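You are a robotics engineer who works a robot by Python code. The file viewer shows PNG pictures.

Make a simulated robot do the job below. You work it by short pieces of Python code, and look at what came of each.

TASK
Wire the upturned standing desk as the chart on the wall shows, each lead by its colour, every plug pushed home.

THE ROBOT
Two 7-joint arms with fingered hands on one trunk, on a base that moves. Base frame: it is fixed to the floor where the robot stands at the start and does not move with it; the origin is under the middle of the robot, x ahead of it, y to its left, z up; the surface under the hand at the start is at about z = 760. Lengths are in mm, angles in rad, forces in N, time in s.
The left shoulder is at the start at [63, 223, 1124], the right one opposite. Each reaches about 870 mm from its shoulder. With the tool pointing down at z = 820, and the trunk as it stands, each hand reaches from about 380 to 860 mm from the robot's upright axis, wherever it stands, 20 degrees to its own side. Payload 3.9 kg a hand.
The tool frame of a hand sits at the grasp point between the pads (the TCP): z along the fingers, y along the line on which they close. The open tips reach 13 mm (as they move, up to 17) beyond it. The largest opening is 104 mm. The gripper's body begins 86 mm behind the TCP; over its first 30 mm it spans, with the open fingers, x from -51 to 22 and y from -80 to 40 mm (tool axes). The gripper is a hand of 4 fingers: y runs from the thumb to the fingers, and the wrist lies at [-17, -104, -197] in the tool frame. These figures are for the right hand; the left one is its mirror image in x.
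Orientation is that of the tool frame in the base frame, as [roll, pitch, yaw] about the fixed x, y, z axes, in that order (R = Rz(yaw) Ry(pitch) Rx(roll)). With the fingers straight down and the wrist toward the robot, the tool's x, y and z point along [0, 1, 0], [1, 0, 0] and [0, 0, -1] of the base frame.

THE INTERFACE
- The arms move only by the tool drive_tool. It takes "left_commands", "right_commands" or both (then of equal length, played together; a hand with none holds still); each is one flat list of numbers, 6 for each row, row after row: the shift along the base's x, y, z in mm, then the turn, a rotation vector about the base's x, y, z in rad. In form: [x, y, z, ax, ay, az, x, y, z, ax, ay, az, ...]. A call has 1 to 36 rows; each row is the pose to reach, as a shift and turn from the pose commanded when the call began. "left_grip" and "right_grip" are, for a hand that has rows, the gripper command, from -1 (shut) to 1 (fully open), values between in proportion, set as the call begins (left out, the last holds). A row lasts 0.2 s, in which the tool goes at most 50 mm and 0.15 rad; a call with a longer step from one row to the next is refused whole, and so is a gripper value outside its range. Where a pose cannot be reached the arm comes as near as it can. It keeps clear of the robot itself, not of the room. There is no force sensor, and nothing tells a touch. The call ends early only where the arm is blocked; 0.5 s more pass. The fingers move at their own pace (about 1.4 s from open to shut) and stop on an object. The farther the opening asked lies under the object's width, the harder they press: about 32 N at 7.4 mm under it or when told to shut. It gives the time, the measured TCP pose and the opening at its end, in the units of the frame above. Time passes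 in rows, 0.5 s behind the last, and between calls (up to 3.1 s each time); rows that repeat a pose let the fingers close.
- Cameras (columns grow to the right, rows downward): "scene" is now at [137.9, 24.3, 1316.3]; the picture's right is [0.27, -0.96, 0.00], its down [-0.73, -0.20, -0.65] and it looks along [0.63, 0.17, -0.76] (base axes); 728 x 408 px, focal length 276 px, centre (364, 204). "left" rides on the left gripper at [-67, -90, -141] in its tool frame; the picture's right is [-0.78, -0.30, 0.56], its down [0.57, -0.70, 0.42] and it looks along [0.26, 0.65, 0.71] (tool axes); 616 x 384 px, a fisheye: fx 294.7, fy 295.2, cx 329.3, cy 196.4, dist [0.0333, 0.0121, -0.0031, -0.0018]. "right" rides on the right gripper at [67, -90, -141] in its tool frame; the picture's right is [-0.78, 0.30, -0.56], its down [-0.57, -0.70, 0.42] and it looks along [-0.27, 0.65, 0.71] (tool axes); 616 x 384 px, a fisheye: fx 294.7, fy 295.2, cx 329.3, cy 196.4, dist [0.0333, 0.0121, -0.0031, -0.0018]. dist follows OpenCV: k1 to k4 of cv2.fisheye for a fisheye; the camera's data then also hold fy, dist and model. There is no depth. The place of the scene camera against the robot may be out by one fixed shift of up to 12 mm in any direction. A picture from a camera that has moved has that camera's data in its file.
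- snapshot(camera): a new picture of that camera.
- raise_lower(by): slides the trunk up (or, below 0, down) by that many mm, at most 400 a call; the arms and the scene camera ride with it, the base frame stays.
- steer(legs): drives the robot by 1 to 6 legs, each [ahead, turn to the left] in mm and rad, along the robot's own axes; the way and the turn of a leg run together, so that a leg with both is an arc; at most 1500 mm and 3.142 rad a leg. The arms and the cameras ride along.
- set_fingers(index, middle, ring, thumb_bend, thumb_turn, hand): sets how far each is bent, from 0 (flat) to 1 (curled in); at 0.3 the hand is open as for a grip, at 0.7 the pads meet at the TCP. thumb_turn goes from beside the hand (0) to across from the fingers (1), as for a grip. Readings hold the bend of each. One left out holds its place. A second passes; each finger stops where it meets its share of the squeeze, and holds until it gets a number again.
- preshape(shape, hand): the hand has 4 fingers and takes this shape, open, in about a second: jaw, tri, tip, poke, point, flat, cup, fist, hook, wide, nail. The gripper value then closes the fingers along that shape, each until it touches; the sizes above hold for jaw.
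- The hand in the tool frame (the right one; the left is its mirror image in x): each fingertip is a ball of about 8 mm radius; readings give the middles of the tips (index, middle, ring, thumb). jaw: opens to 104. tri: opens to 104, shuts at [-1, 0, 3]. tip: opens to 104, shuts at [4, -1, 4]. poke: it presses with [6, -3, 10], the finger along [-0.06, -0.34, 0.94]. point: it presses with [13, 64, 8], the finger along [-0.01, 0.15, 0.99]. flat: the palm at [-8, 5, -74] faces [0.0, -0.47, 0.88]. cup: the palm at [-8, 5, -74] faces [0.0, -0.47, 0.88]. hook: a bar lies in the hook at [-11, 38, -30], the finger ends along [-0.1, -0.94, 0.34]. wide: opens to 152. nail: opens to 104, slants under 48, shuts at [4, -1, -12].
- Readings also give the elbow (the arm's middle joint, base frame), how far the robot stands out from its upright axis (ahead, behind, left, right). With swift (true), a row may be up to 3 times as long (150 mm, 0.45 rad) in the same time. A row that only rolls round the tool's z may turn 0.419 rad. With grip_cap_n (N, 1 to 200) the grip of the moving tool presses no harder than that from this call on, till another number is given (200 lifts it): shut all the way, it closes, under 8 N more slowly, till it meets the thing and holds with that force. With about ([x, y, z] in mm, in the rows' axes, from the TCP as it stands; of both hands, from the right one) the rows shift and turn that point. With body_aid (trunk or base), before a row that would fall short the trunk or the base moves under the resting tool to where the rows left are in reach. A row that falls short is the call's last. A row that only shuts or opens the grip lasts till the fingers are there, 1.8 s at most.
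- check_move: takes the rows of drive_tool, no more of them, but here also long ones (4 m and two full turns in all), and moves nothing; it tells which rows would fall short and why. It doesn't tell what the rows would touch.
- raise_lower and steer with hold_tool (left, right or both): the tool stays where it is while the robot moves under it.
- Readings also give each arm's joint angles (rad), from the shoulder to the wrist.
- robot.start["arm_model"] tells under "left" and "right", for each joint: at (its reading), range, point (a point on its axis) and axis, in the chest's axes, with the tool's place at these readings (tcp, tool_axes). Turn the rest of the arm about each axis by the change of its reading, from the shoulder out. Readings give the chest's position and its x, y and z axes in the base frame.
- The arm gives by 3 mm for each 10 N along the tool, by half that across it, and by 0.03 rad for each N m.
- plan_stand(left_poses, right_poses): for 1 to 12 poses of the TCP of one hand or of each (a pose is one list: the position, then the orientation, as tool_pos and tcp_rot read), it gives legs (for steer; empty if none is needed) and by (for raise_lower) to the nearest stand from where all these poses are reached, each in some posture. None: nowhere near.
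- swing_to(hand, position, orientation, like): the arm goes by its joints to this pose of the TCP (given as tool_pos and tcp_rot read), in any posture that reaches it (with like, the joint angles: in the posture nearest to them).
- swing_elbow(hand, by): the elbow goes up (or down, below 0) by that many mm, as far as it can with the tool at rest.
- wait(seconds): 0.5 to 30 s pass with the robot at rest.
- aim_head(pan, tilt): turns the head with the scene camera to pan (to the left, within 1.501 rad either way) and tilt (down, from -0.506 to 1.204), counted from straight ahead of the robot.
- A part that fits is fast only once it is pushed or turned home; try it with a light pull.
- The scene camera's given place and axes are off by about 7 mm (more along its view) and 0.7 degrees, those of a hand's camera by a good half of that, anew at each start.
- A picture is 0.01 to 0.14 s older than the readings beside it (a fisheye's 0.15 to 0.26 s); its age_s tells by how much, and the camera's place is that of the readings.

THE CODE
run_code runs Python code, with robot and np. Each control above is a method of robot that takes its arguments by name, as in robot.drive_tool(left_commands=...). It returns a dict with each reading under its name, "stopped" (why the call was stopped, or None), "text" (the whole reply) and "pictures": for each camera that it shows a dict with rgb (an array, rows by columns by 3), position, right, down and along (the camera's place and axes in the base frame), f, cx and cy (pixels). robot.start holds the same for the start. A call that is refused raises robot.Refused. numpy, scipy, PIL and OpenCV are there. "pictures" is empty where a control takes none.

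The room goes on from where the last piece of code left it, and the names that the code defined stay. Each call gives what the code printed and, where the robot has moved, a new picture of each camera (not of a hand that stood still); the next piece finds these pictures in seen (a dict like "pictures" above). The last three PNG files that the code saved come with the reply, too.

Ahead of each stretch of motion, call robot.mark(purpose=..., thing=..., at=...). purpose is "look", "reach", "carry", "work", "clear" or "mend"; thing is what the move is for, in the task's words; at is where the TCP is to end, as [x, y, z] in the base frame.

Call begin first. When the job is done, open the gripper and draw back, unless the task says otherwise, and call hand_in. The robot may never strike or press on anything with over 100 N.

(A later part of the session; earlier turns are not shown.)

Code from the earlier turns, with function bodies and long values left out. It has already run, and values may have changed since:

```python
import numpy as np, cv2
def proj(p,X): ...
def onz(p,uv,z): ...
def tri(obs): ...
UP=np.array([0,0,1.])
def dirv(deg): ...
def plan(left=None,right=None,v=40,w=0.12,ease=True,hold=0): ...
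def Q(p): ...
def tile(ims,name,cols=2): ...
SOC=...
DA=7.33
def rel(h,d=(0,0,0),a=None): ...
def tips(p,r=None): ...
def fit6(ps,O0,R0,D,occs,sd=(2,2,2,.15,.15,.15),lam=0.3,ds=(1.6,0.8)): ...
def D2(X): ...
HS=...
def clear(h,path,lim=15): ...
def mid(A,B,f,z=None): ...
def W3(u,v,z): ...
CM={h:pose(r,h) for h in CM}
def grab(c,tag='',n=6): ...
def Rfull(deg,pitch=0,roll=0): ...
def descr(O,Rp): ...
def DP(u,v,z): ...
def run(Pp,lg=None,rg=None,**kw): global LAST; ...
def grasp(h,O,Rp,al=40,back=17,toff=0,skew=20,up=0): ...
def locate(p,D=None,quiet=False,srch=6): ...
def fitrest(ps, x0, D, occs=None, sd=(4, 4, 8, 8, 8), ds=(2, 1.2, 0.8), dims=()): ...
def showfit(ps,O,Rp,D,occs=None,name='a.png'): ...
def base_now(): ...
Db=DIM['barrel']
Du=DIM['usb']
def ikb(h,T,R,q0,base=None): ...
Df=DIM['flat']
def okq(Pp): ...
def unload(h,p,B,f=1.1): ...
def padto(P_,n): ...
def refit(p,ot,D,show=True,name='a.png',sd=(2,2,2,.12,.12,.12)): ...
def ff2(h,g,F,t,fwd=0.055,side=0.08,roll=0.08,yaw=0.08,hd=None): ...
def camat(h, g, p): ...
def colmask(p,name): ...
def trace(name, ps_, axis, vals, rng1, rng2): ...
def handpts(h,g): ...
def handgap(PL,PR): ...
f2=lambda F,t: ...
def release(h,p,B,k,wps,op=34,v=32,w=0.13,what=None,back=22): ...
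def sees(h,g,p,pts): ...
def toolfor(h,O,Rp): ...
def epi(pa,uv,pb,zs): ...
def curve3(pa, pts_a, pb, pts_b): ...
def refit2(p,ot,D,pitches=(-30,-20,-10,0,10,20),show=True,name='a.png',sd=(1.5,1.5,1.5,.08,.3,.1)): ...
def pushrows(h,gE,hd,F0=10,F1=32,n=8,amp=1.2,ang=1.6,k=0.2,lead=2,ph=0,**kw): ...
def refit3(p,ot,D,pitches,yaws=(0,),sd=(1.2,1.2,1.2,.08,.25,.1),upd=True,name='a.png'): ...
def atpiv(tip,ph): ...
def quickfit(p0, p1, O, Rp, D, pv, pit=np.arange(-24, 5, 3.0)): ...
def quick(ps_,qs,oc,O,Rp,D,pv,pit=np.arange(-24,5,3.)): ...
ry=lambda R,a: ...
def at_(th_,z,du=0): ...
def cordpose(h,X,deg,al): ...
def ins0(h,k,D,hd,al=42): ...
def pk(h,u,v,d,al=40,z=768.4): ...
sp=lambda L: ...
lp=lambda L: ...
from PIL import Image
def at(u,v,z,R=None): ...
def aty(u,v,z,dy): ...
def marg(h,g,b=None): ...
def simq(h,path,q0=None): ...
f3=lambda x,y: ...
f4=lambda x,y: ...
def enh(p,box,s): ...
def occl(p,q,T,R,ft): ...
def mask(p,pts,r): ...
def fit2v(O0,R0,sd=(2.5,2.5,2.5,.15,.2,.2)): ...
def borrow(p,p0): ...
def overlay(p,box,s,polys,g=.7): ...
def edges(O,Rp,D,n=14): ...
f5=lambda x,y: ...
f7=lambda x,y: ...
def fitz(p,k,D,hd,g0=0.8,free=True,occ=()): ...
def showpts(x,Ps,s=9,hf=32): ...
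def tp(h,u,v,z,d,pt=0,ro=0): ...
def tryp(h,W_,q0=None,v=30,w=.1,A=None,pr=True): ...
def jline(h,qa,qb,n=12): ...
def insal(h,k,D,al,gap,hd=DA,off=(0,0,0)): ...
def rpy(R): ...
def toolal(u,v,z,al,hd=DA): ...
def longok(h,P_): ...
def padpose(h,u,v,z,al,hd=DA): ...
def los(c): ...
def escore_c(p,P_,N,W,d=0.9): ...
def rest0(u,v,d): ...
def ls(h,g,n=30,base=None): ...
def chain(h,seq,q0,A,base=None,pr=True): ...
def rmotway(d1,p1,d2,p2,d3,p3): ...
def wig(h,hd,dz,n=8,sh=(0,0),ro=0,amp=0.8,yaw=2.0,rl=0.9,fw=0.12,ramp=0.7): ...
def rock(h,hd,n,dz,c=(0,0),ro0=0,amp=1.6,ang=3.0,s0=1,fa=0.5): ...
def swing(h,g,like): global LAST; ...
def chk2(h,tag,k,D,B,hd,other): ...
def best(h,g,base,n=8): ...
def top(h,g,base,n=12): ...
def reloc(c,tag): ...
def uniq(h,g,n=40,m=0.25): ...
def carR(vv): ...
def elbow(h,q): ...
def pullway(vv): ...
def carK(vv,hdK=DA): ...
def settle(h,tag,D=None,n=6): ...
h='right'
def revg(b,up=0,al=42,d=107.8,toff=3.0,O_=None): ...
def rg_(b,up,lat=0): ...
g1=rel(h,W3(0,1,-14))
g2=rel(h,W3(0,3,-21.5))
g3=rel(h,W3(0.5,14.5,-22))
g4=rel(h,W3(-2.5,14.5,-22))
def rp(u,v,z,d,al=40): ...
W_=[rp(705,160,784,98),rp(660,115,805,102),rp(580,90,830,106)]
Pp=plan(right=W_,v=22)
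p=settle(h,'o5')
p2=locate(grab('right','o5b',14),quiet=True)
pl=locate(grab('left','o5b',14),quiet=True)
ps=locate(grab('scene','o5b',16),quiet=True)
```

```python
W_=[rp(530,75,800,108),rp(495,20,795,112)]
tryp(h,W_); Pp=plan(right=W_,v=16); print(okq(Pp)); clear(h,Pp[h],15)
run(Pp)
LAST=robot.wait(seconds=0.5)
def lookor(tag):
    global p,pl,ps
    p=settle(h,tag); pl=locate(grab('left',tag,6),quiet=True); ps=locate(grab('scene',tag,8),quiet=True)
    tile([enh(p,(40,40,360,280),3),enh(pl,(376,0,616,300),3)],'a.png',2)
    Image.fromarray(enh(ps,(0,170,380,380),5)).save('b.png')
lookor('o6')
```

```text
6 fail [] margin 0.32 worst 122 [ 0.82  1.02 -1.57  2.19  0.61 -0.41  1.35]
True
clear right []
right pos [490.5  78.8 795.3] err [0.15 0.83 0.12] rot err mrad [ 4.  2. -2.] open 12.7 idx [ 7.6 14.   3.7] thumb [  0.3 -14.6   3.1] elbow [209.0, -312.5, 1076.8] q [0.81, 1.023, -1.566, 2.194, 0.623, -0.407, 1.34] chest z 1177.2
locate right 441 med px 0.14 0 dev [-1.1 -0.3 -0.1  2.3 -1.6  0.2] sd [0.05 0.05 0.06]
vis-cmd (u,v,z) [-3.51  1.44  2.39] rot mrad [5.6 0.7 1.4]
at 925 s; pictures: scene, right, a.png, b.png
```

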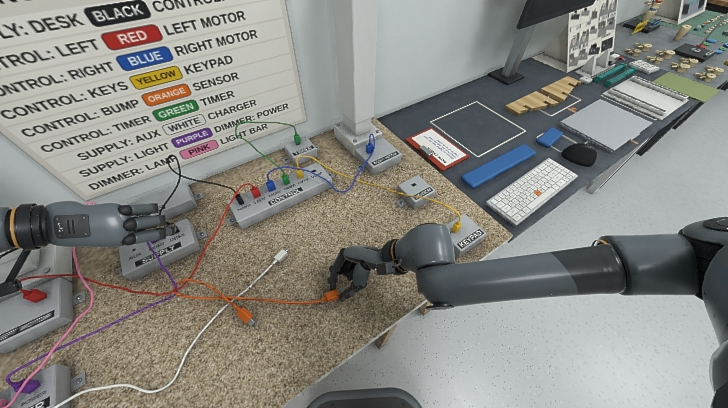

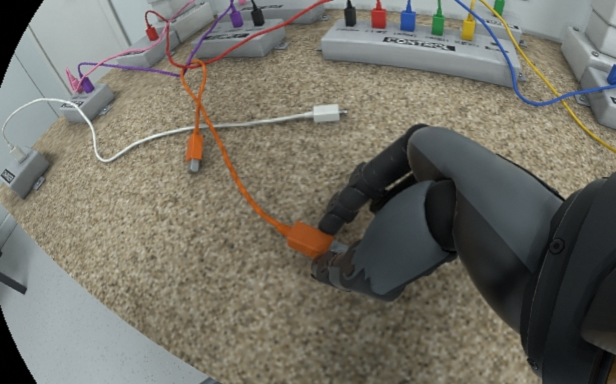

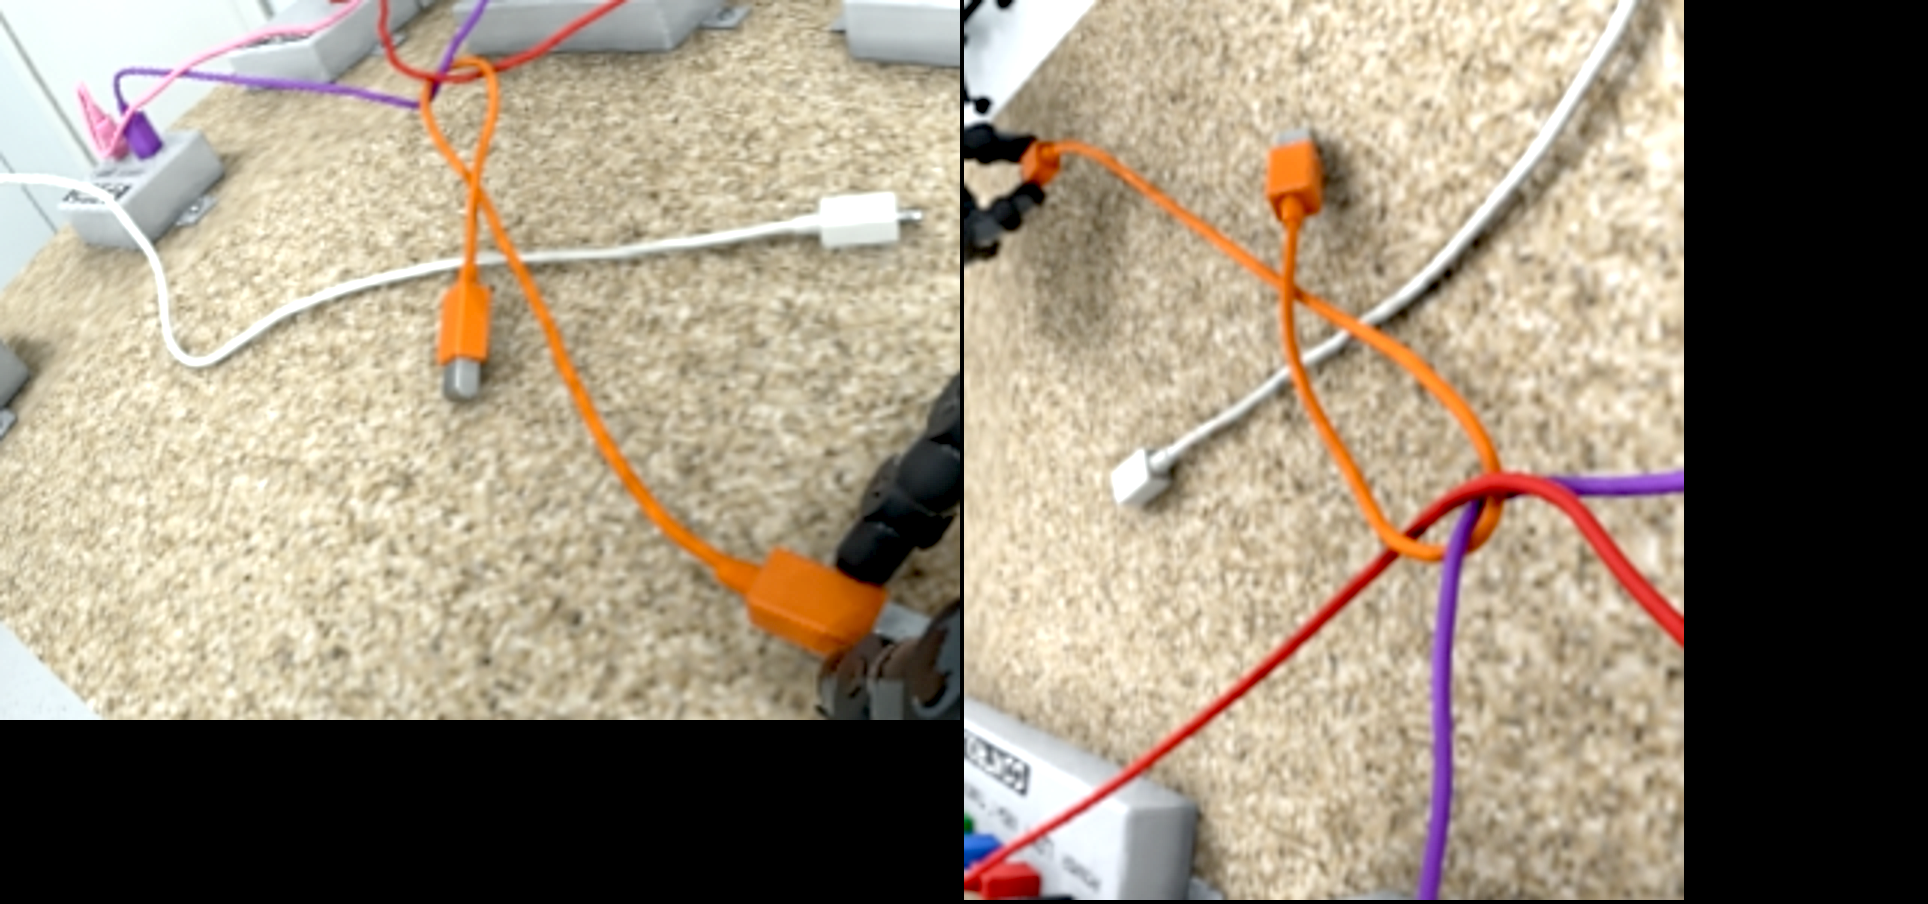

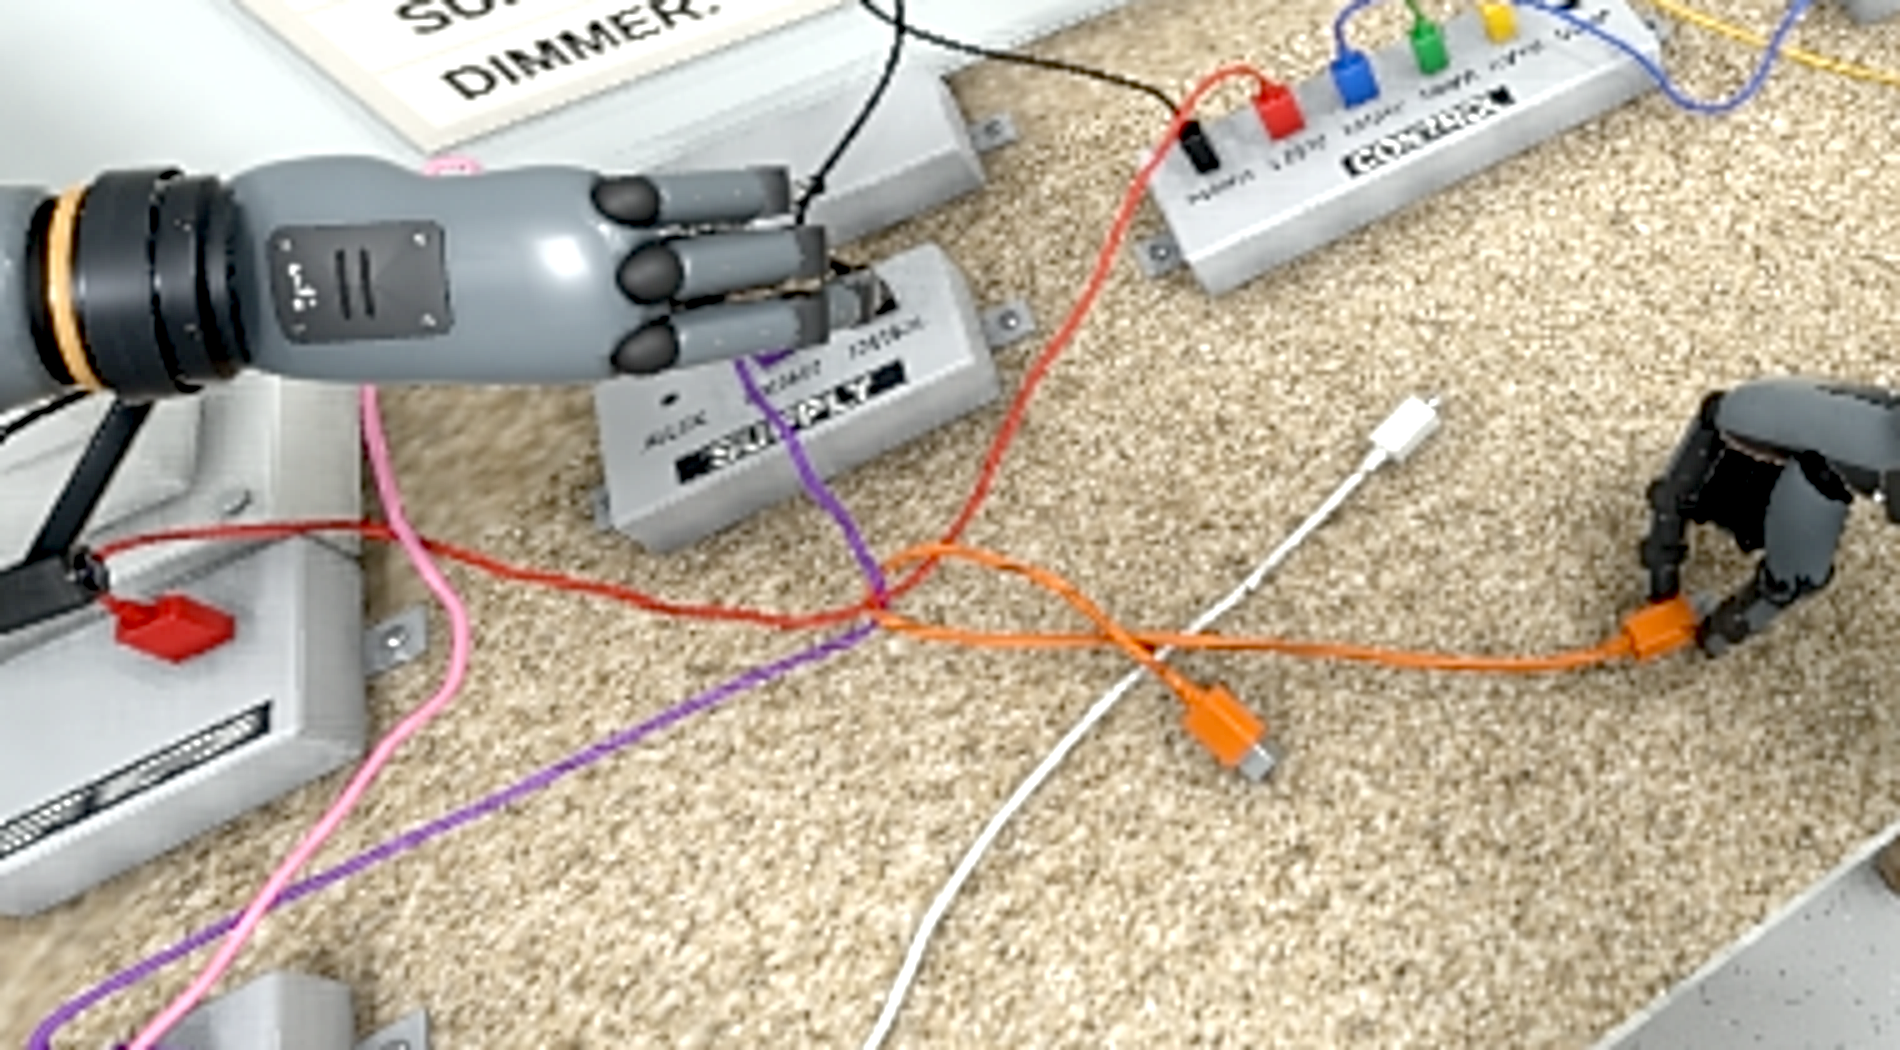

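```python
print(D2(onz(Q(ps),np.array([1225/5,170+725/5]),769)), D2(onz(Q(ps),np.array([880/5,170+610/5]),775)))
W_=[rp(470,-40,800,112)]
tryp(h,W_); Pp=plan(right=W_,v=10); print(okq(Pp)); clear(h,Pp[h],15)
run(Pp)
LAST=robot.wait(seconds=0.5)
lookor('o7')
```

```text
[567.76 199.14 769.  ] [694.51 304.93 775.  ]
4 fail [] margin 0.27 worst 108 [ 0.93  1.22 -1.69  2.24  0.8  -0.25  1.19]
True
clear right []
right pos [473.8  15.4 799.9] err [ 0.59  0.13 -0.28] rot err mrad [3. 3. 3.] open 0.0 idx [7.3 3.  4. ] thumb [-0.6 -4.5  2.5] elbow [187.2, -331.5, 1131.9] q [0.932, 1.225, -1.686, 2.246, 0.817, -0.246, 1.178] chest z 1177.2
locate right 449 med px 0.12 0 dev [-0.6 -0.6  0.6 -0.1 -0.  -0.1] sd [0.05 0.05 0.07]
vis-cmd (u,v,z) [-3.34  0.73  2.13] rot mrad [5.7 0.4 1.9]
at 928 s; pictures: scene, right, a.png, b.png
```

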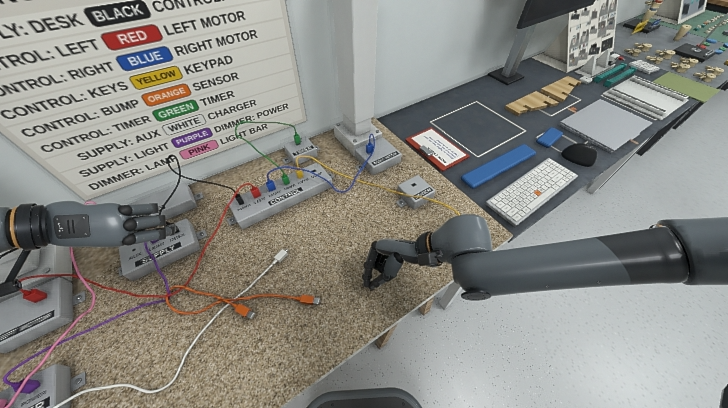

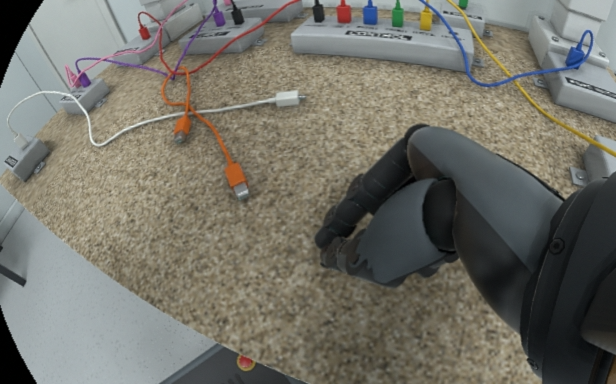

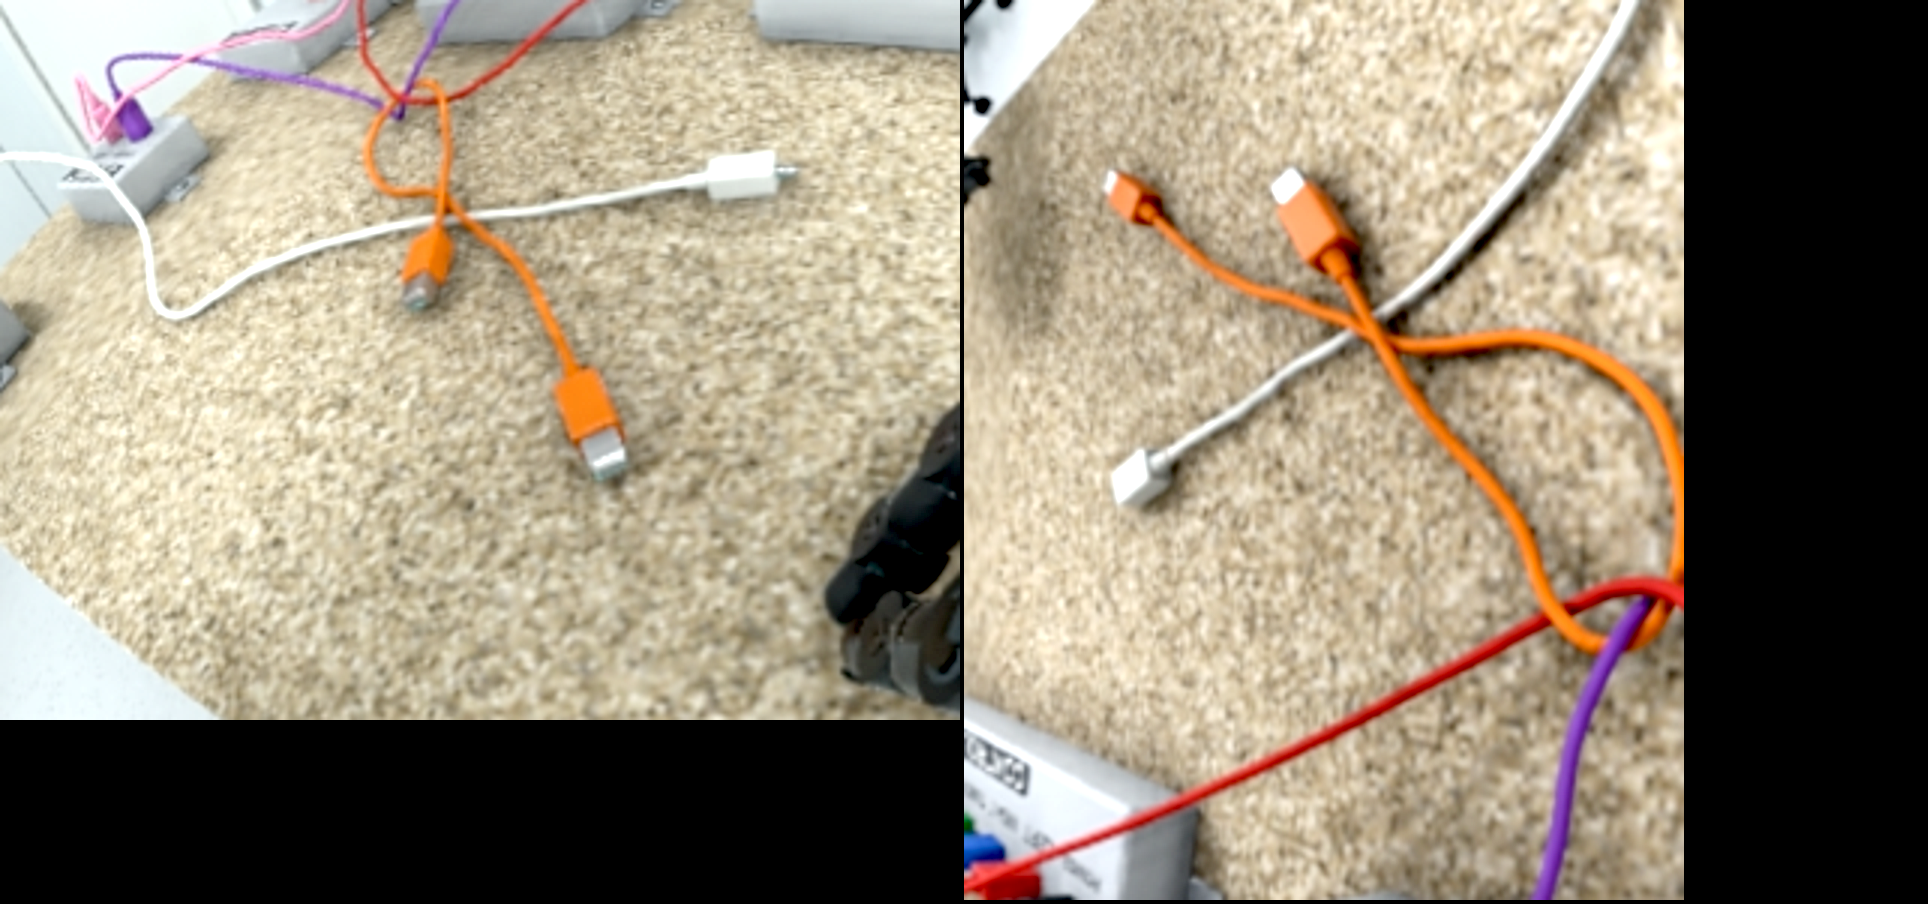

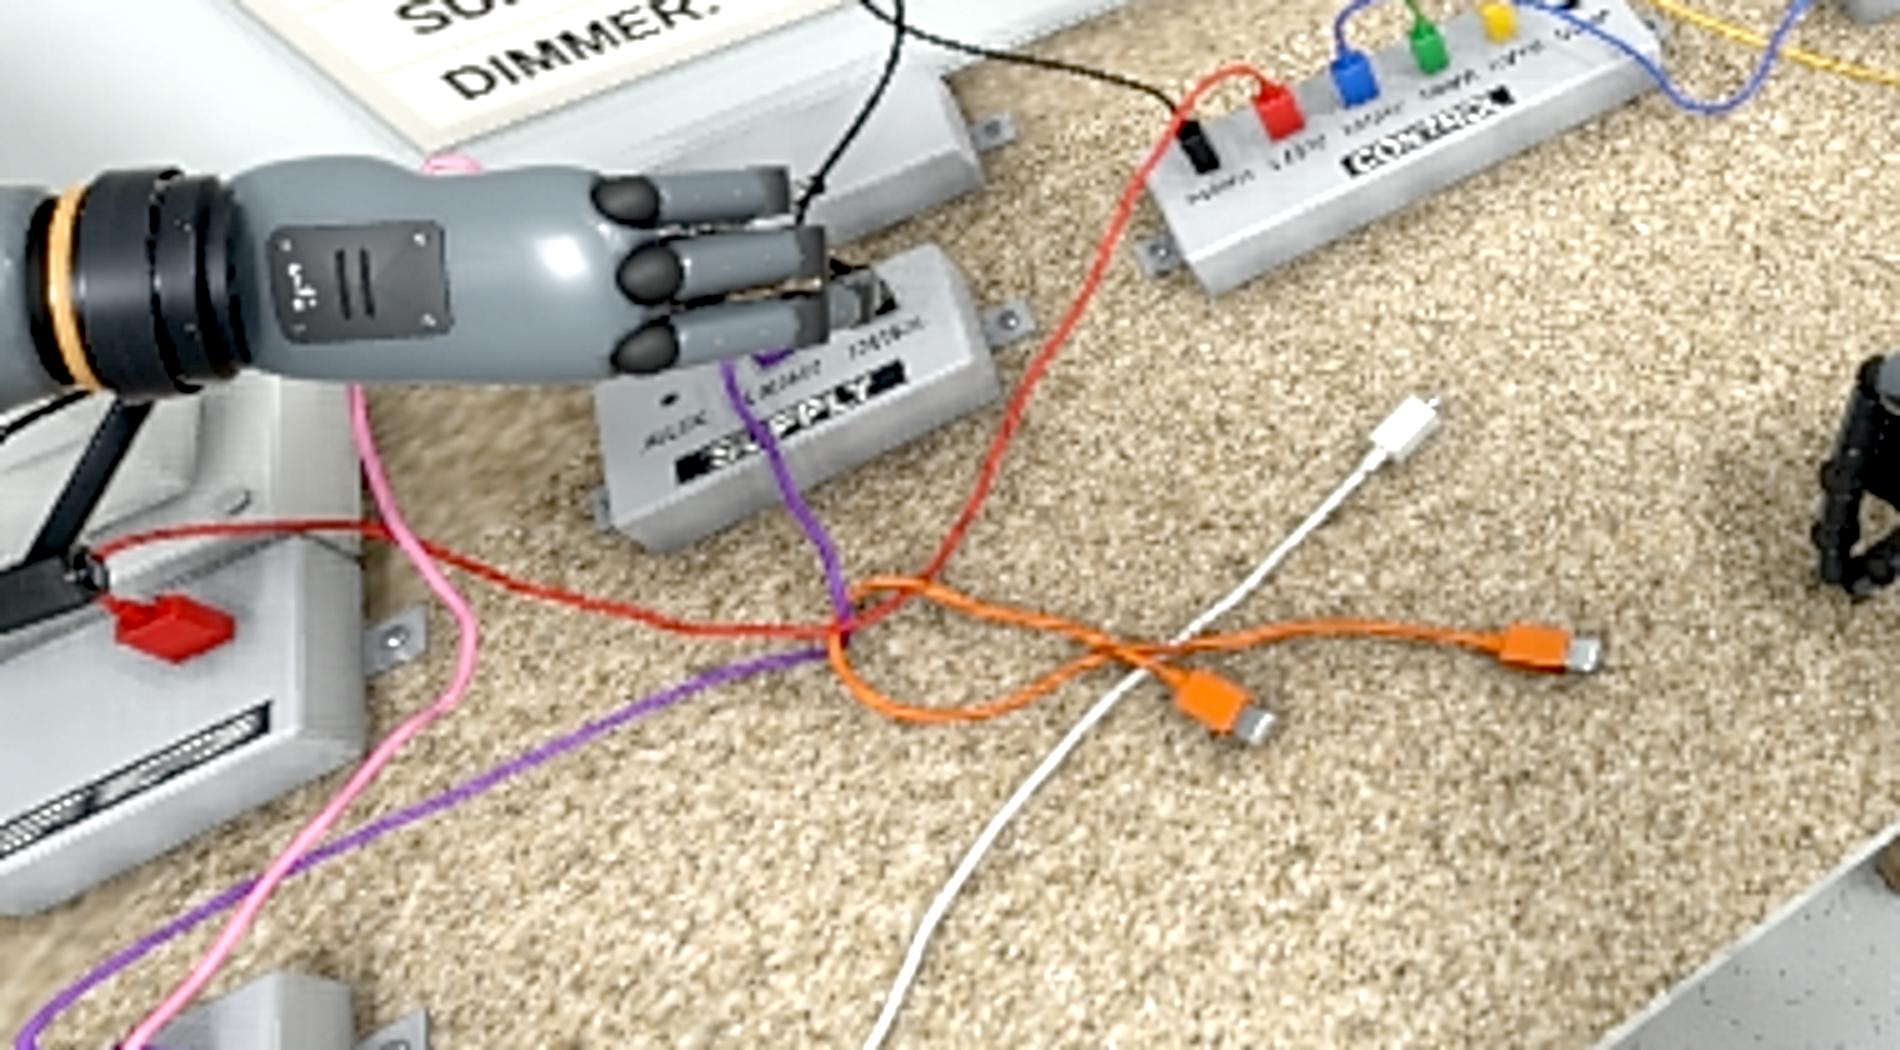

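```python
pr7,pl7,ps7=p,pl,ps
for k,D in (('LIGHT',Db),('DPOW',Db),('LEFT',Df),('LMOT',Df)):
    for x in (pr7,pl7,ps7):
        u=proj(Q(x),SOC[k]+UP*12)
        if 10<u[0]<x['rgb'].shape[1]-10 and 10<u[1]<x['rgb'].shape[0]-10: _=fitz(x,k,D,DA)
# plugs
def Lpx(x,y): return np.array([376+(x-964)/3,y/3])
def Spx(x,y): return np.array([x/5,170+y/5])
def Rpx(x,y): return np.array([40+x/3,40+y/3])
nose,e=tri([(Q(pl7),Lpx(1288,180)),(Q(ps7),Spx(1265,730)),(Q(pr7),Rpx(418,298))]); rear,e2=tri([(Q(pl7),Lpx(1337,258)),(Q(ps7),Spx(1180,680)),(Q(pr7),Rpx(438,232))])
print(D2(nose),e,D2(rear),e2)
a=nose-rear; a/=np.linalg.norm(a); d0=np.degrees(np.arctan2(a[1],a[0])); pt0=np.degrees(np.arcsin(-a[2])); print(d0,pt0)
best=[]
for ro in (-70,-45,-20,0,20,45,70,90):
    O_,R_,sc=fit6([pl7,pr7,ps7],nose-a*11,Rfull(d0,pt0,ro),Du,[None]*3,sd=(3,3,3,.3,.2,.2)); best.append((sc,ro,O_,R_)); print(ro,round(sc,1))
sc,ro,ONO,ONR=max(best,key=lambda b:b[0]); descr(ONO,ONR); showfit([pl7,pr7,ps7],ONO,ONR,Du)
X=onz(Q(pr7),Rpx(597,438),770); OFO,OFR=fitrest([pr7,pl7],[X[0],X[1],-112,0,0],Du); showfit([pl7,pr7,ps7],OFO,OFR,Du,name='b.png')
```

```text
o7 LIGHT gap -0.09 side 0.44 lean 0.5 yaw 27.5
o7 LIGHT gap -0.72 side -0.58 lean -6.6 yaw 4.6
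o7 DPOW gap -0.44 side -0.54 lean -1.4 yaw 19.9
o7 DPOW gap 0.22 side -0.09 lean -0.2 yaw 20.6
o7 LEFT gap 0.76 side 0.24 lean 0.5 yaw 17.6
o7 LEFT gap 0.73 side -0.96 lean 1.4 yaw 6.3
o7 LEFT gap 0.58 side -0.52 lean -0.3 yaw 5.4
o7 LMOT gap 0.46 side 0.41 lean -0.7 yaw -8.8
o7 LMOT gap 0.65 side -0.07 lean 0.3 yaw -0.1
[557.82 185.97 769.75] [array([-0.1, -0.3]), array([-0.3, -0.7]), array([-0.2,  1. ])] [595.43 207.87 770.86] [array([-0.5,  1.9]), array([ 0.2, -0.1]), array([-1.4,  0.8])]
-142.4666000700993 1.4487655619401902
-70 57.4
-45 55.7
-20 59.4
0 60.4
20 60.3
45 59.7
70 55.3
90 56.0
O [538.84 263.35 770.41] desk [568.03 192.45 770.41] dir -143.1 pitch(nose down) 0.5 roll 13.7
O [503.44 133.3  768.59] desk [516.33  67.98 768.59] dir -124.5 pitch(nose down) 0.2 roll 2.0
score 59.0 {}
at 928 s; pictures: a.png, b.png
```

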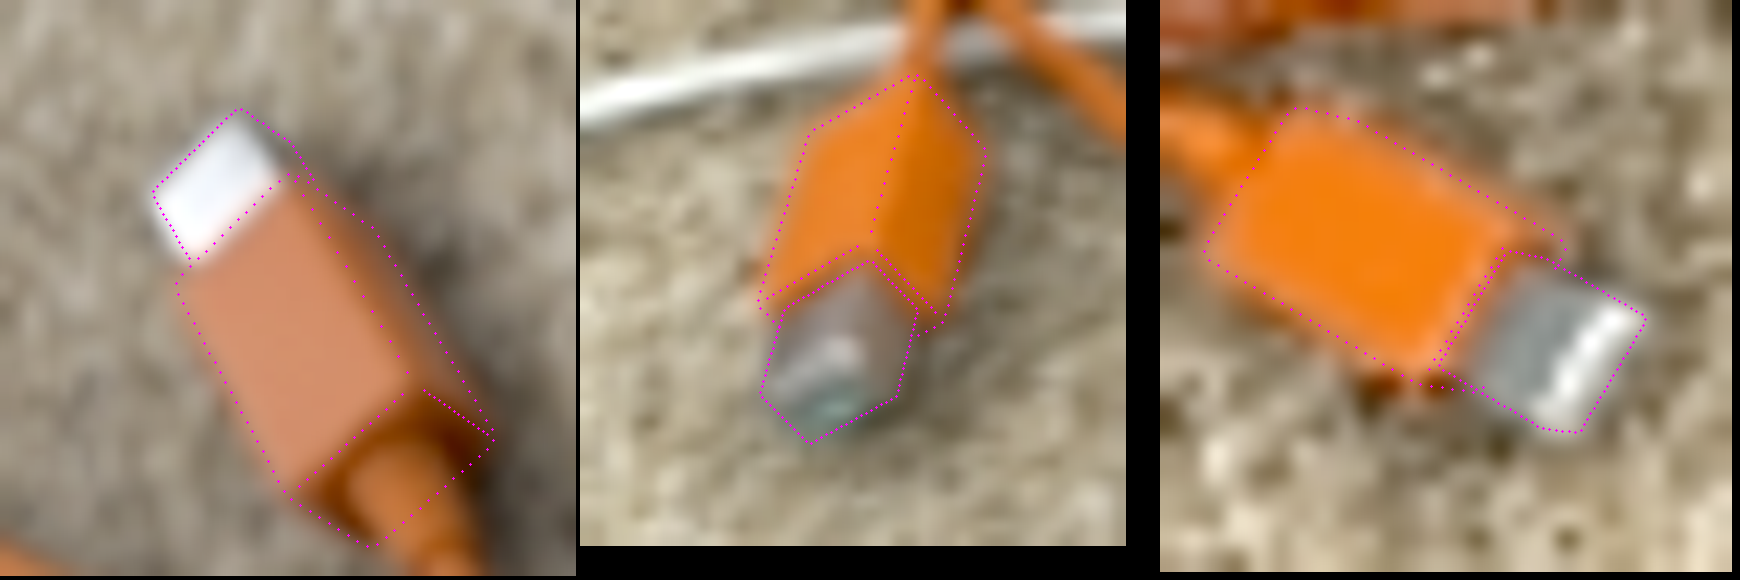

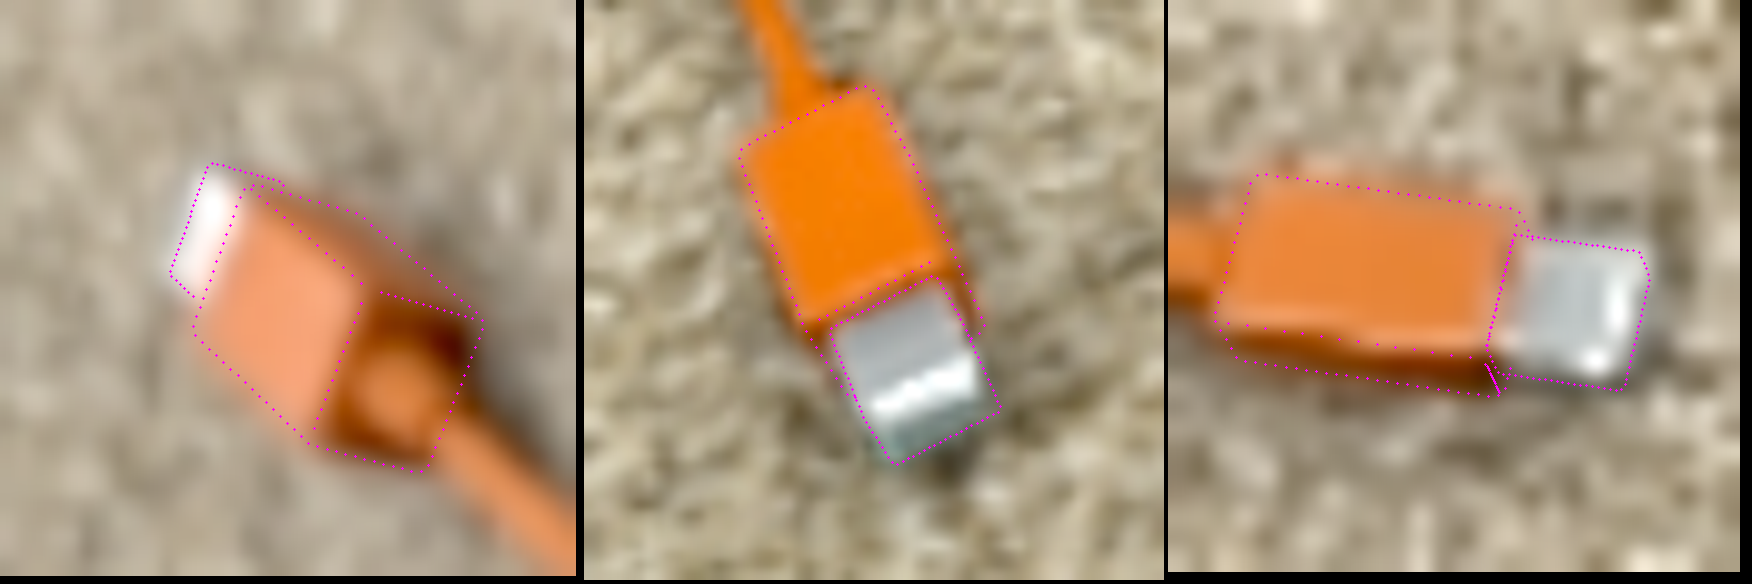

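```python
bs=base_now()
def lp(u,v,z,d,al=40): return grasp('left',DP(u,v,z),Rfull(d),al,0,0,14)
gL=grasp('left',ONO,Rfull(-143,0,4),40,18.5,3,14)
clear('left',[gL],25)
for k in ('cam','wrist'): print(k,D2(gL[0]+gL[1]@np.array(HS[k][0],float)))
print('left now',LAST['left_joint angles'])
for q0 in uniq('left',gL,60,0.12):
    print(q0.round(2),'elbow',elbow('left',q0))
    chain('left',[('lift',[lp(610,190,830,-125)]),('far',[lp(720,150,850,-80)]),('p1',[lp(730,0,870,-60)]),('p2',[lp(710,-230,900,-50)])],q0,gL)
print('right reversed on ON')
gR=grasp('right',ONO+dirv(37)*14,Rfull(37),40,0,3,14)
for q0 in uniq('right',gR,40,0.12): print(q0.round(2),'elbow',elbow('right',q0))
print('right reversed on OF')
gR2=grasp('right',OFO+dirv(55.5)*14,Rfull(55.5),40,0,3,14)
for q0 in uniq('right',gR2,40,0.12): 
    print(q0.round(2),'elbow',elbow('right',q0))
    chain('right',[('a',[rp(480,200,800,50)]),('b',[rp(480,330,800,40)]),('c',[rp(510,430,780,35)])],q0,gR2)
```

```text
clear left [(8.5, ('ringPIP', 'desk'), 0), (13.9, ('idxDIP', 'desk'), 0), (14.2, ('ringDIP', 'desk'), 0), (16.8, ('midPIP', 'desk'), 0), (21.4, ('thIP', 'desk'), 0)]
cam [563.06 301.06 941.01]
wrist [631.02 368.34 919.47]
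left now [0.283, 2.037, -1.127, 1.977, 0.311, 0.897, -0.096]
[-0.38  1.49 -0.59  1.94 -0.42  0.41  2.09] elbow [ 469.  580. 1140.]
   lift 5 fail 0 margin 0.34 103 [-0.72  1.65 -0.22  2.17 -0.24  0.12  2.26]
   far 10 fail 0 margin 0.20 158 [-0.25  1.44 -0.53  2.31 -0.   -0.76  2.49]
   p1 7 fail 0 margin 0.20 137 [ 0.36  0.79 -0.89  2.11 -0.04 -1.54  2.51]
   p2 10 fail 0 margin 0.27 137 [ 0.92  0.08 -1.02  1.27  0.02 -1.71  2.69]
[-0.51  1.22 -0.27  1.85 -0.95  0.62  2.47] elbow [ 420.  585. 1083.]
   lift 5 fail 0 margin 0.13 103 [-0.7   1.47 -0.11  2.06 -0.93  0.3   2.87]
   far 10 fail 0 margin 0.10 158 [-0.06  1.6  -0.76  2.31 -0.08 -0.72  2.72]
   p1 7 fail 0 margin 0.19 157 [ 0.45  0.88 -0.99  2.13  0.03 -1.53  2.62]
   p2 10 fail 0 margin 0.25 159 [ 0.97  0.13 -1.1   1.3   0.12 -1.72  2.75]
[-0.08  1.66 -0.98  2.06  0.12  0.32  1.63] elbow [ 503.  564. 1178.]
   lift 5 fail 0 margin 0.21 103 [-0.78  1.7  -0.16  2.31  0.5   0.    1.55]
   far 10 fail 0 margin 0.16 148 [-0.39  0.97 -0.28  2.32  0.12 -0.9   1.94]
   p1 7 fail 0 margin 0.20 83 [ 0.17  0.51 -0.68  2.06 -0.24 -1.52  2.23]
   p2 10 fail 0 margin 0.32 90 [ 0.79 -0.07 -0.82  1.21 -0.26 -1.67  2.52]
[ 0.38  1.73 -1.49  2.15  0.5   0.3   1.29] elbow [ 526.  547. 1201.]
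   lift 5 fail 2 margin 0.12 103 [-0.09  1.94 -0.62  2.37  2.47  0.01 -0.1 ]
   far 10 fail 5 margin 0.10 159 [-0.95  2.47  0.35  2.28  2.76  0.74  0.36]
   p1 7 fail 7 margin 0.10 189 [-1.05  2.47  1.38  2.41  2.76  1.91  0.09]
   p2 10 fail 10 margin 0.10 288 [-1.05  2.47  1.79  2.37  2.76  1.91 -0.95]
[-0.53  0.73  0.08  1.81 -1.49  1.04  2.66] elbow [343. 541. 987.]
   lift 5 fail 3 margin 0.10 103 [-0.36 -0.03  0.58  2.08 -2.17  1.59  2.9 ]
   far 10 fail 8 margin 0.10 86 [-0.08 -0.3   0.69  2.3  -2.76  1.31  2.9 ]
   p1 7 fail 7 margin 0.10 92 [-0.45 -0.3   0.06  2.26 -2.76  0.81  2.9 ]
   p2 10 fail 10 margin 0.10 112 [-1.05 -0.3  -0.72  1.98 -2.76  0.36  2.9 ]
[-0.37  0.    0.37  2.18  1.02 -1.67 -0.28] elbow [279. 369. 898.]
   lift 5 fail 0 margin 0.13 87 [-0.37 -0.08  0.35  2.38  0.81 -1.64  0.07]
   far 10 fail 0 margin 0.10 114 [-0.25 -0.3   0.12  2.31 -0.   -1.25  0.71]
   p1 7 fail 0 margin 0.10 97 [-0.08 -0.3  -0.3   1.96 -0.72 -1.24  1.56]
   p2 10 fail 0 margin 0.10 86 [ 0.66 -0.3  -0.53  1.13 -0.64 -1.56  2.33]
[ 0.87  1.73 -2.01  2.18  0.74  0.32  1.08] elbow [ 543.  532. 1218.]
   lift 5 fail 2 margin 0.11 103 [ 1.44  1.92 -2.22  2.35  2.53 -0.02 -0.26]
   far 10 fail 6 margin 0.10 161 [-0.95  2.47  0.35  2.28  2.76  0.74  0.36]
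   p1 7 fail 7 margin 0.10 189 [-1.05  2.47  1.38  2.41  2.76  1.91  0.09]
   p2 10 fail 10 margin 0.10 288 [-1.05  2.47  1.79  2.37  2.76  1.91 -0.95]
[-0.55  0.59  0.13  2.19  1.37 -1.16 -0.1 ] elbow [315. 520. 966.]
   lift 5 fail 0 margin 0.12 97 [-0.6   0.55  0.17  2.39  1.1  -1.12  0.37]
   far 10 fail 0 margin 0.11 100 [-0.37  0.18 -0.06  2.32  0.1  -1.14  1.16]
   p1 7 fail 0 margin 0.21 76 [-0.05 -0.16 -0.36  1.97 -0.64 -1.31  1.66]
   p2 10 fail 0 margin 0.10 76 [ 0.66 -0.3  -0.53  1.13 -0.64 -1.56  2.33]
[ 1.41  1.6  -2.35  1.94 -2.64 -0.44 -1.56] elbow [ 581.  488. 1239.]
   lift 5 fail 3 margin 0.10 103 [ 2.17  1.93 -2.47  2.28 -2.76 -0.11 -0.72]
   far 10 fail 7 margin 0.10 163 [ 0.53  1.73 -1.02  2.27 -2.72  0.68 -0.64]
   p1 7 fail 0 margin 0.12 179 [ 0.77  1.05 -0.98  2.06 -2.74  1.46 -0.57]
   p2 10 fail 0 margin 0.10 199 [ 1.22  0.26 -1.09  1.2  -2.76  1.65 -0.49]
right reversed on ON
[ 0.4  -0.11 -1.6   1.49 -0.42 -1.63  2.7 ] elbow [239. -60. 913.]
[ 0.25 -0.11 -1.25  1.68  2.57  1.59 -0.89] elbow [214. -48. 904.]
[ 1.34 -0.2  -1.73  1.47 -2.63  1.6  -0.01] elbow [ 405.  -70. 1088.]
[-0.24 -0.27 -1.28  1.39 -1.05 -1.27  2.31] elbow [126.  56. 911.]
right reversed on OF
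[-0.15  0.3  -1.18  1.98 -0.63 -1.09  1.96] elbow [ 54. -92. 894.]
   a 6 fail 0 margin 0.48 107 [-0.3   0.08 -1.46  1.84 -0.97 -1.3   2.15]
   b 6 fail 1 margin 0.10 137 [-0.4  -0.3  -1.65  1.27 -1.16 -1.46  2.5 ]
   c 6 fail 6 margin 0.10 109 [-0.7  -0.3  -1.6   0.89 -1.48 -1.38  2.66]
[ 0.46  0.53 -1.6   2.04 -0.38 -1.31  2.52] elbow [ 172. -228.  943.]
   a 6 fail 0 margin 0.34 107 [ 0.33  0.15 -1.75  1.91 -0.53 -1.67  2.57]
   b 6 fail 2 margin 0.10 126 [ 0.06 -0.3  -1.84  1.33 -0.66 -1.75  2.7 ]
   c 6 fail 6 margin 0.10 96 [-0.68 -0.3  -1.61  0.89 -1.45 -1.39  2.66]
[-0.62 -0.07 -0.97  1.94 -0.76 -0.82  1.45] elbow [ 17.  64. 931.]
   a 6 fail 0 margin 0.29 107 [-0.86 -0.1  -1.25  1.8  -1.32 -0.85  1.9 ]
   b 6 fail 2 margin 0.10 138 [-0.79 -0.3  -1.47  1.25 -1.57 -1.18  2.44]
   c 6 fail 6 margin 0.10 121 [-0.71 -0.3  -1.59  0.88 -1.5  -1.37  2.66]
at 928 s; pictures: none, as the robot has not moved
```

```python
gLh=grasp('left',ONO,Rfull(-143,0,4),40,18.5,3,14,24)
gRh=grasp('right',OFO+dirv(55.5)*15,Rfull(60),40,0,3,14,24)
WL=[lp(660,230,900,-95),(gLh[0]+W3(10,8,35),gLh[1]),gLh]
PL,qL,_,_=tryp('left',WL); print(np.array([D2(x[0]) for x in PL]).round()[::3].tolist()); clear('left',PL,20)
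WR=[(mid(CM['right'],gRh,.6)[0]+UP*20,mid(CM['right'],gRh,.7)[1]),gRh]
PR,qR,_,_=tryp('right',WR); clear('right',PR,15)
Pp=plan(left=WL,right=WR,v=35,w=.12); print(len(Pp['left']),okq(Pp),handgap(Pp['left'],Pp['right']))
for d1,d2 in ((70,85),(80,100),(85,110)):
    print(d1,d2); chain('right',[('a',[rp(480,170,800,d1)]),('b',[rp(480,290,800,(d1+d2)/2)]),('c',[rp(495,370,775,d2)])],qR,gRh)
chain('left',[('dn',[gL]),('lift',[lp(610,190,830,-130)]),('far',[lp(720,160,850,-95)]),('p1',[lp(740,60,900,-80)]),('p2',[lp(740,-60,960,-65)]),('p3',[lp(720,-220,1020,-55)])],qL,gLh)
```

```text
37 fail [13, 14, 15, 16, 17, 18, 19, 20, 21, 22, 23, 24, 25, 26, 27, 28, 29, 30, 33, 34, 35, 36] margin 0.10 worst 106 [ 0.08  1.78 -0.81  2.18  2.76 -0.31 -0.72]
[[738.0, 245.0, 932.0], [729.0, 244.0, 928.0], [720.0, 242.0, 924.0], [711.0, 241.0, 920.0], [701.0, 240.0, 917.0], [692.0, 239.0, 913.0], [683.0, 238.0, 909.0], [674.0, 237.0, 905.0], [664.0, 236.0, 902.0], [647.0, 230.0, 885.0], [626.0, 222.0, 862.0], [604.0, 214.0, 838.0], [589.0, 205.0, 798.0]]
clear left []
11 fail [] margin 0.20 worst 115 [ 0.14  0.47 -1.34  2.09 -0.44 -1.21  2.11]
clear right []
31  row 20, 21, 22, 29, 30, 31 (row 20: joint 4, 5 at its end (1 is at the shoulder); short by 5.0 mm and  112
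70 85
   a 5 fail 0 margin 0.42 127 [ 0.12  0.38 -1.52  2.08 -0.53 -1.23  2.07]
   b 6 fail 0 margin 0.46 137 [ 0.14  0.07 -1.65  1.83 -0.53 -1.26  2.05]
   c 5 fail 0 margin 0.26 106 [ 0.18 -0.14 -1.69  1.53 -0.46 -1.13  2.04]
80 100
   a 5 fail 0 margin 0.38 127 [ 0.2   0.45 -1.5   2.13 -0.37 -1.12  1.95]
   b 6 fail 0 margin 0.41 131 [ 0.26  0.14 -1.62  1.9  -0.33 -1.15  1.89]
   c 5 fail 0 margin 0.32 102 [ 0.33 -0.08 -1.66  1.6  -0.2  -1.    1.82]
85 110
   a 6 fail 0 margin 0.37 126 [ 0.25  0.48 -1.5   2.15 -0.29 -1.07  1.89]
   b 6 fail 0 margin 0.39 129 [ 0.34  0.17 -1.61  1.92 -0.19 -1.08  1.8 ]
   c 5 fail 0 margin 0.35 102 [ 0.45 -0.06 -1.64  1.63  0.   -0.91  1.67]
   dn 1 fail 0 margin 0.17 92 [ 0.08  1.7  -0.85  2.13  2.69 -0.3  -0.71]
   lift 4 fail 0 margin 0.15 107 [ 0.26  1.91 -0.96  2.36  2.39 -0.08 -0.09]
   far 8 fail 5 margin 0.10 158 [-0.94  2.47  0.26  2.22  2.76  0.5   0.44]
   p1 6 fail 6 margin 0.10 184 [-0.83  2.47  0.56  2.28  2.76  0.79  0.05]
   p2 6 fail 6 margin 0.10 257 [-1.05  2.47  2.13  2.41  2.76  1.91 -1.47]
   p3 8 fail 8 margin 0.10 299 [-1.05  2.47  1.98  2.3   2.76  1.91 -1.35]
at 928 s; pictures: scene
```

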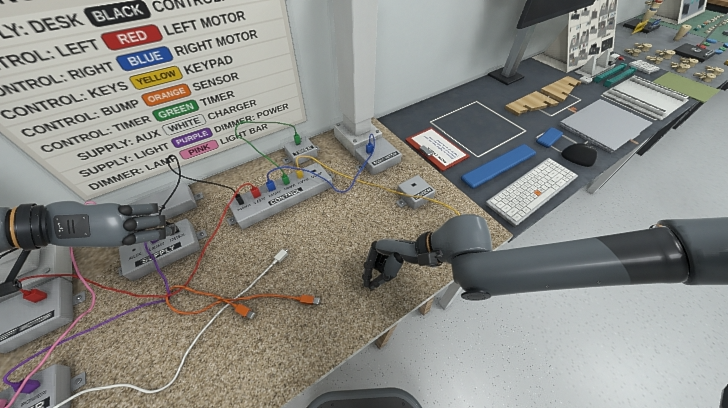

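```python
qL0=np.array(LAST['left_joint angles']); qg=np.array([-0.38,1.49,-0.59,1.94,-0.42,0.41,2.09])
for (u,v,z,d) in [(595,205,850,-143),(610,200,840,-140),(610,190,870,-143)]:
    gI=lp(u,v,z,d); qq,ok=ikb('left',*gI,qg); J=jline('left',qL0,qq,16)
    print((u,v,z,d),ok,qq.round(2),elbow('left',qq)); print(np.array([D2(j[0]) for j in J]).round()[::2].tolist()); clear('left',J,50); print(handgap(J,[CM['right']]*len(J)))
    chain('left',[('hov',[gLh]),('dn',[gL]),('lift',[lp(610,190,820,-135)]),('far',[lp(720,160,840,-100)]),('p1',[lp(740,60,890,-85)]),('p2',[lp(740,-60,950,-70)]),('p3',[lp(720,-220,1010,-60)])],qq,gI)
```

```text
(595, 205, 850, -143) True [-0.75  1.81 -0.15  2.1  -0.18  0.41  2.11] [ 487.  566. 1234.]
[[740.0, 244.0, 933.0], [716.0, 239.0, 909.0], [691.0, 234.0, 889.0], [668.0, 230.0, 874.0], [648.0, 226.0, 863.0], [630.0, 221.0, 856.0], [615.0, 216.0, 852.0], [605.0, 212.0, 850.0], [600.0, 208.0, 850.0]]
clear left []
242
   hov 4 fail 0 margin 0.41 116 [-0.43  1.6  -0.54  2.03 -0.28  0.38  2.01]
   dn 1 fail 0 margin 0.55 92 [-0.34  1.53 -0.64  1.96 -0.33  0.39  2.01]
   lift 4 fail 0 margin 0.42 105 [-0.39  1.7  -0.54  2.09 -0.22  0.27  2.18]
   far 8 fail 0 margin 0.36 149 [-0.2   1.62 -0.6   2.15 -0.01 -0.27  2.41]
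   p1 6 fail 0 margin 0.23 173 [ 0.27  1.36 -0.82  2.28  0.24 -0.91  2.35]
   p2 6 fail 0 margin 0.24 195 [ 0.69  0.87 -0.95  2.12  0.27 -1.53  2.46]
   p3 8 fail 0 margin 0.24 209 [ 1.11  0.34 -1.04  1.58  0.32 -1.77  2.58]
(610, 200, 840, -140) True [-0.51  1.76 -0.37  2.07 -0.26  0.39  2.21] [ 489.  570. 1215.]
[[740.0, 244.0, 933.0], [717.0, 239.0, 908.0], [694.0, 235.0, 887.0], [673.0, 230.0, 871.0], [654.0, 225.0, 859.0], [638.0, 220.0, 850.0], [625.0, 214.0, 845.0], [618.0, 208.0, 841.0], [615.0, 203.0, 840.0]]
clear left []
245
   hov 4 fail 0 margin 0.46 116 [-0.46  1.57 -0.5   2.01 -0.37  0.4   2.08]
   dn 1 fail 0 margin 0.57 92 [-0.37  1.5  -0.6   1.94 -0.41  0.41  2.08]
   lift 4 fail 0 margin 0.44 105 [-0.41  1.68 -0.5   2.07 -0.31  0.29  2.25]
   far 8 fail 0 margin 0.37 149 [-0.16  1.65 -0.65  2.14 -0.08 -0.26  2.51]
   p1 6 fail 0 margin 0.23 173 [ 0.32  1.39 -0.88  2.28  0.24 -0.89  2.39]
   p2 6 fail 0 margin 0.23 205 [ 0.72  0.9  -0.99  2.13  0.29 -1.51  2.49]
   p3 8 fail 0 margin 0.24 219 [ 1.13  0.36 -1.06  1.59  0.35 -1.76  2.61]
(610, 190, 870, -143) True [-0.7   1.88 -0.14  2.1  -0.14  0.42  2.16] [ 498.  556. 1247.]
[[740.0, 244.0, 933.0], [719.0, 239.0, 913.0], [697.0, 234.0, 897.0], [677.0, 228.0, 885.0], [658.0, 223.0, 877.0], [642.0, 216.0, 871.0], [629.0, 209.0, 869.0], [620.0, 201.0, 868.0], [615.0, 193.0, 870.0]]
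clear left []
241
   hov 5 fail 0 margin 0.40 116 [-0.43  1.6  -0.54  2.02 -0.29  0.39  2.02]
   dn 1 fail 0 margin 0.56 92 [-0.35  1.53 -0.64  1.96 -0.34  0.39  2.02]
   lift 4 fail 0 margin 0.42 105 [-0.39  1.7  -0.54  2.09 -0.23  0.27  2.18]
   far 8 fail 0 margin 0.36 149 [-0.2   1.63 -0.6   2.15 -0.01 -0.27  2.42]
   p1 6 fail 0 margin 0.23 173 [ 0.27  1.36 -0.82  2.28  0.24 -0.91  2.35]
   p2 6 fail 0 margin 0.24 196 [ 0.69  0.87 -0.95  2.13  0.27 -1.52  2.46]
   p3 8 fail 0 margin 0.24 210 [ 1.11  0.34 -1.04  1.58  0.32 -1.77  2.59]
at 928 s; pictures: none, as the robot has not moved
```

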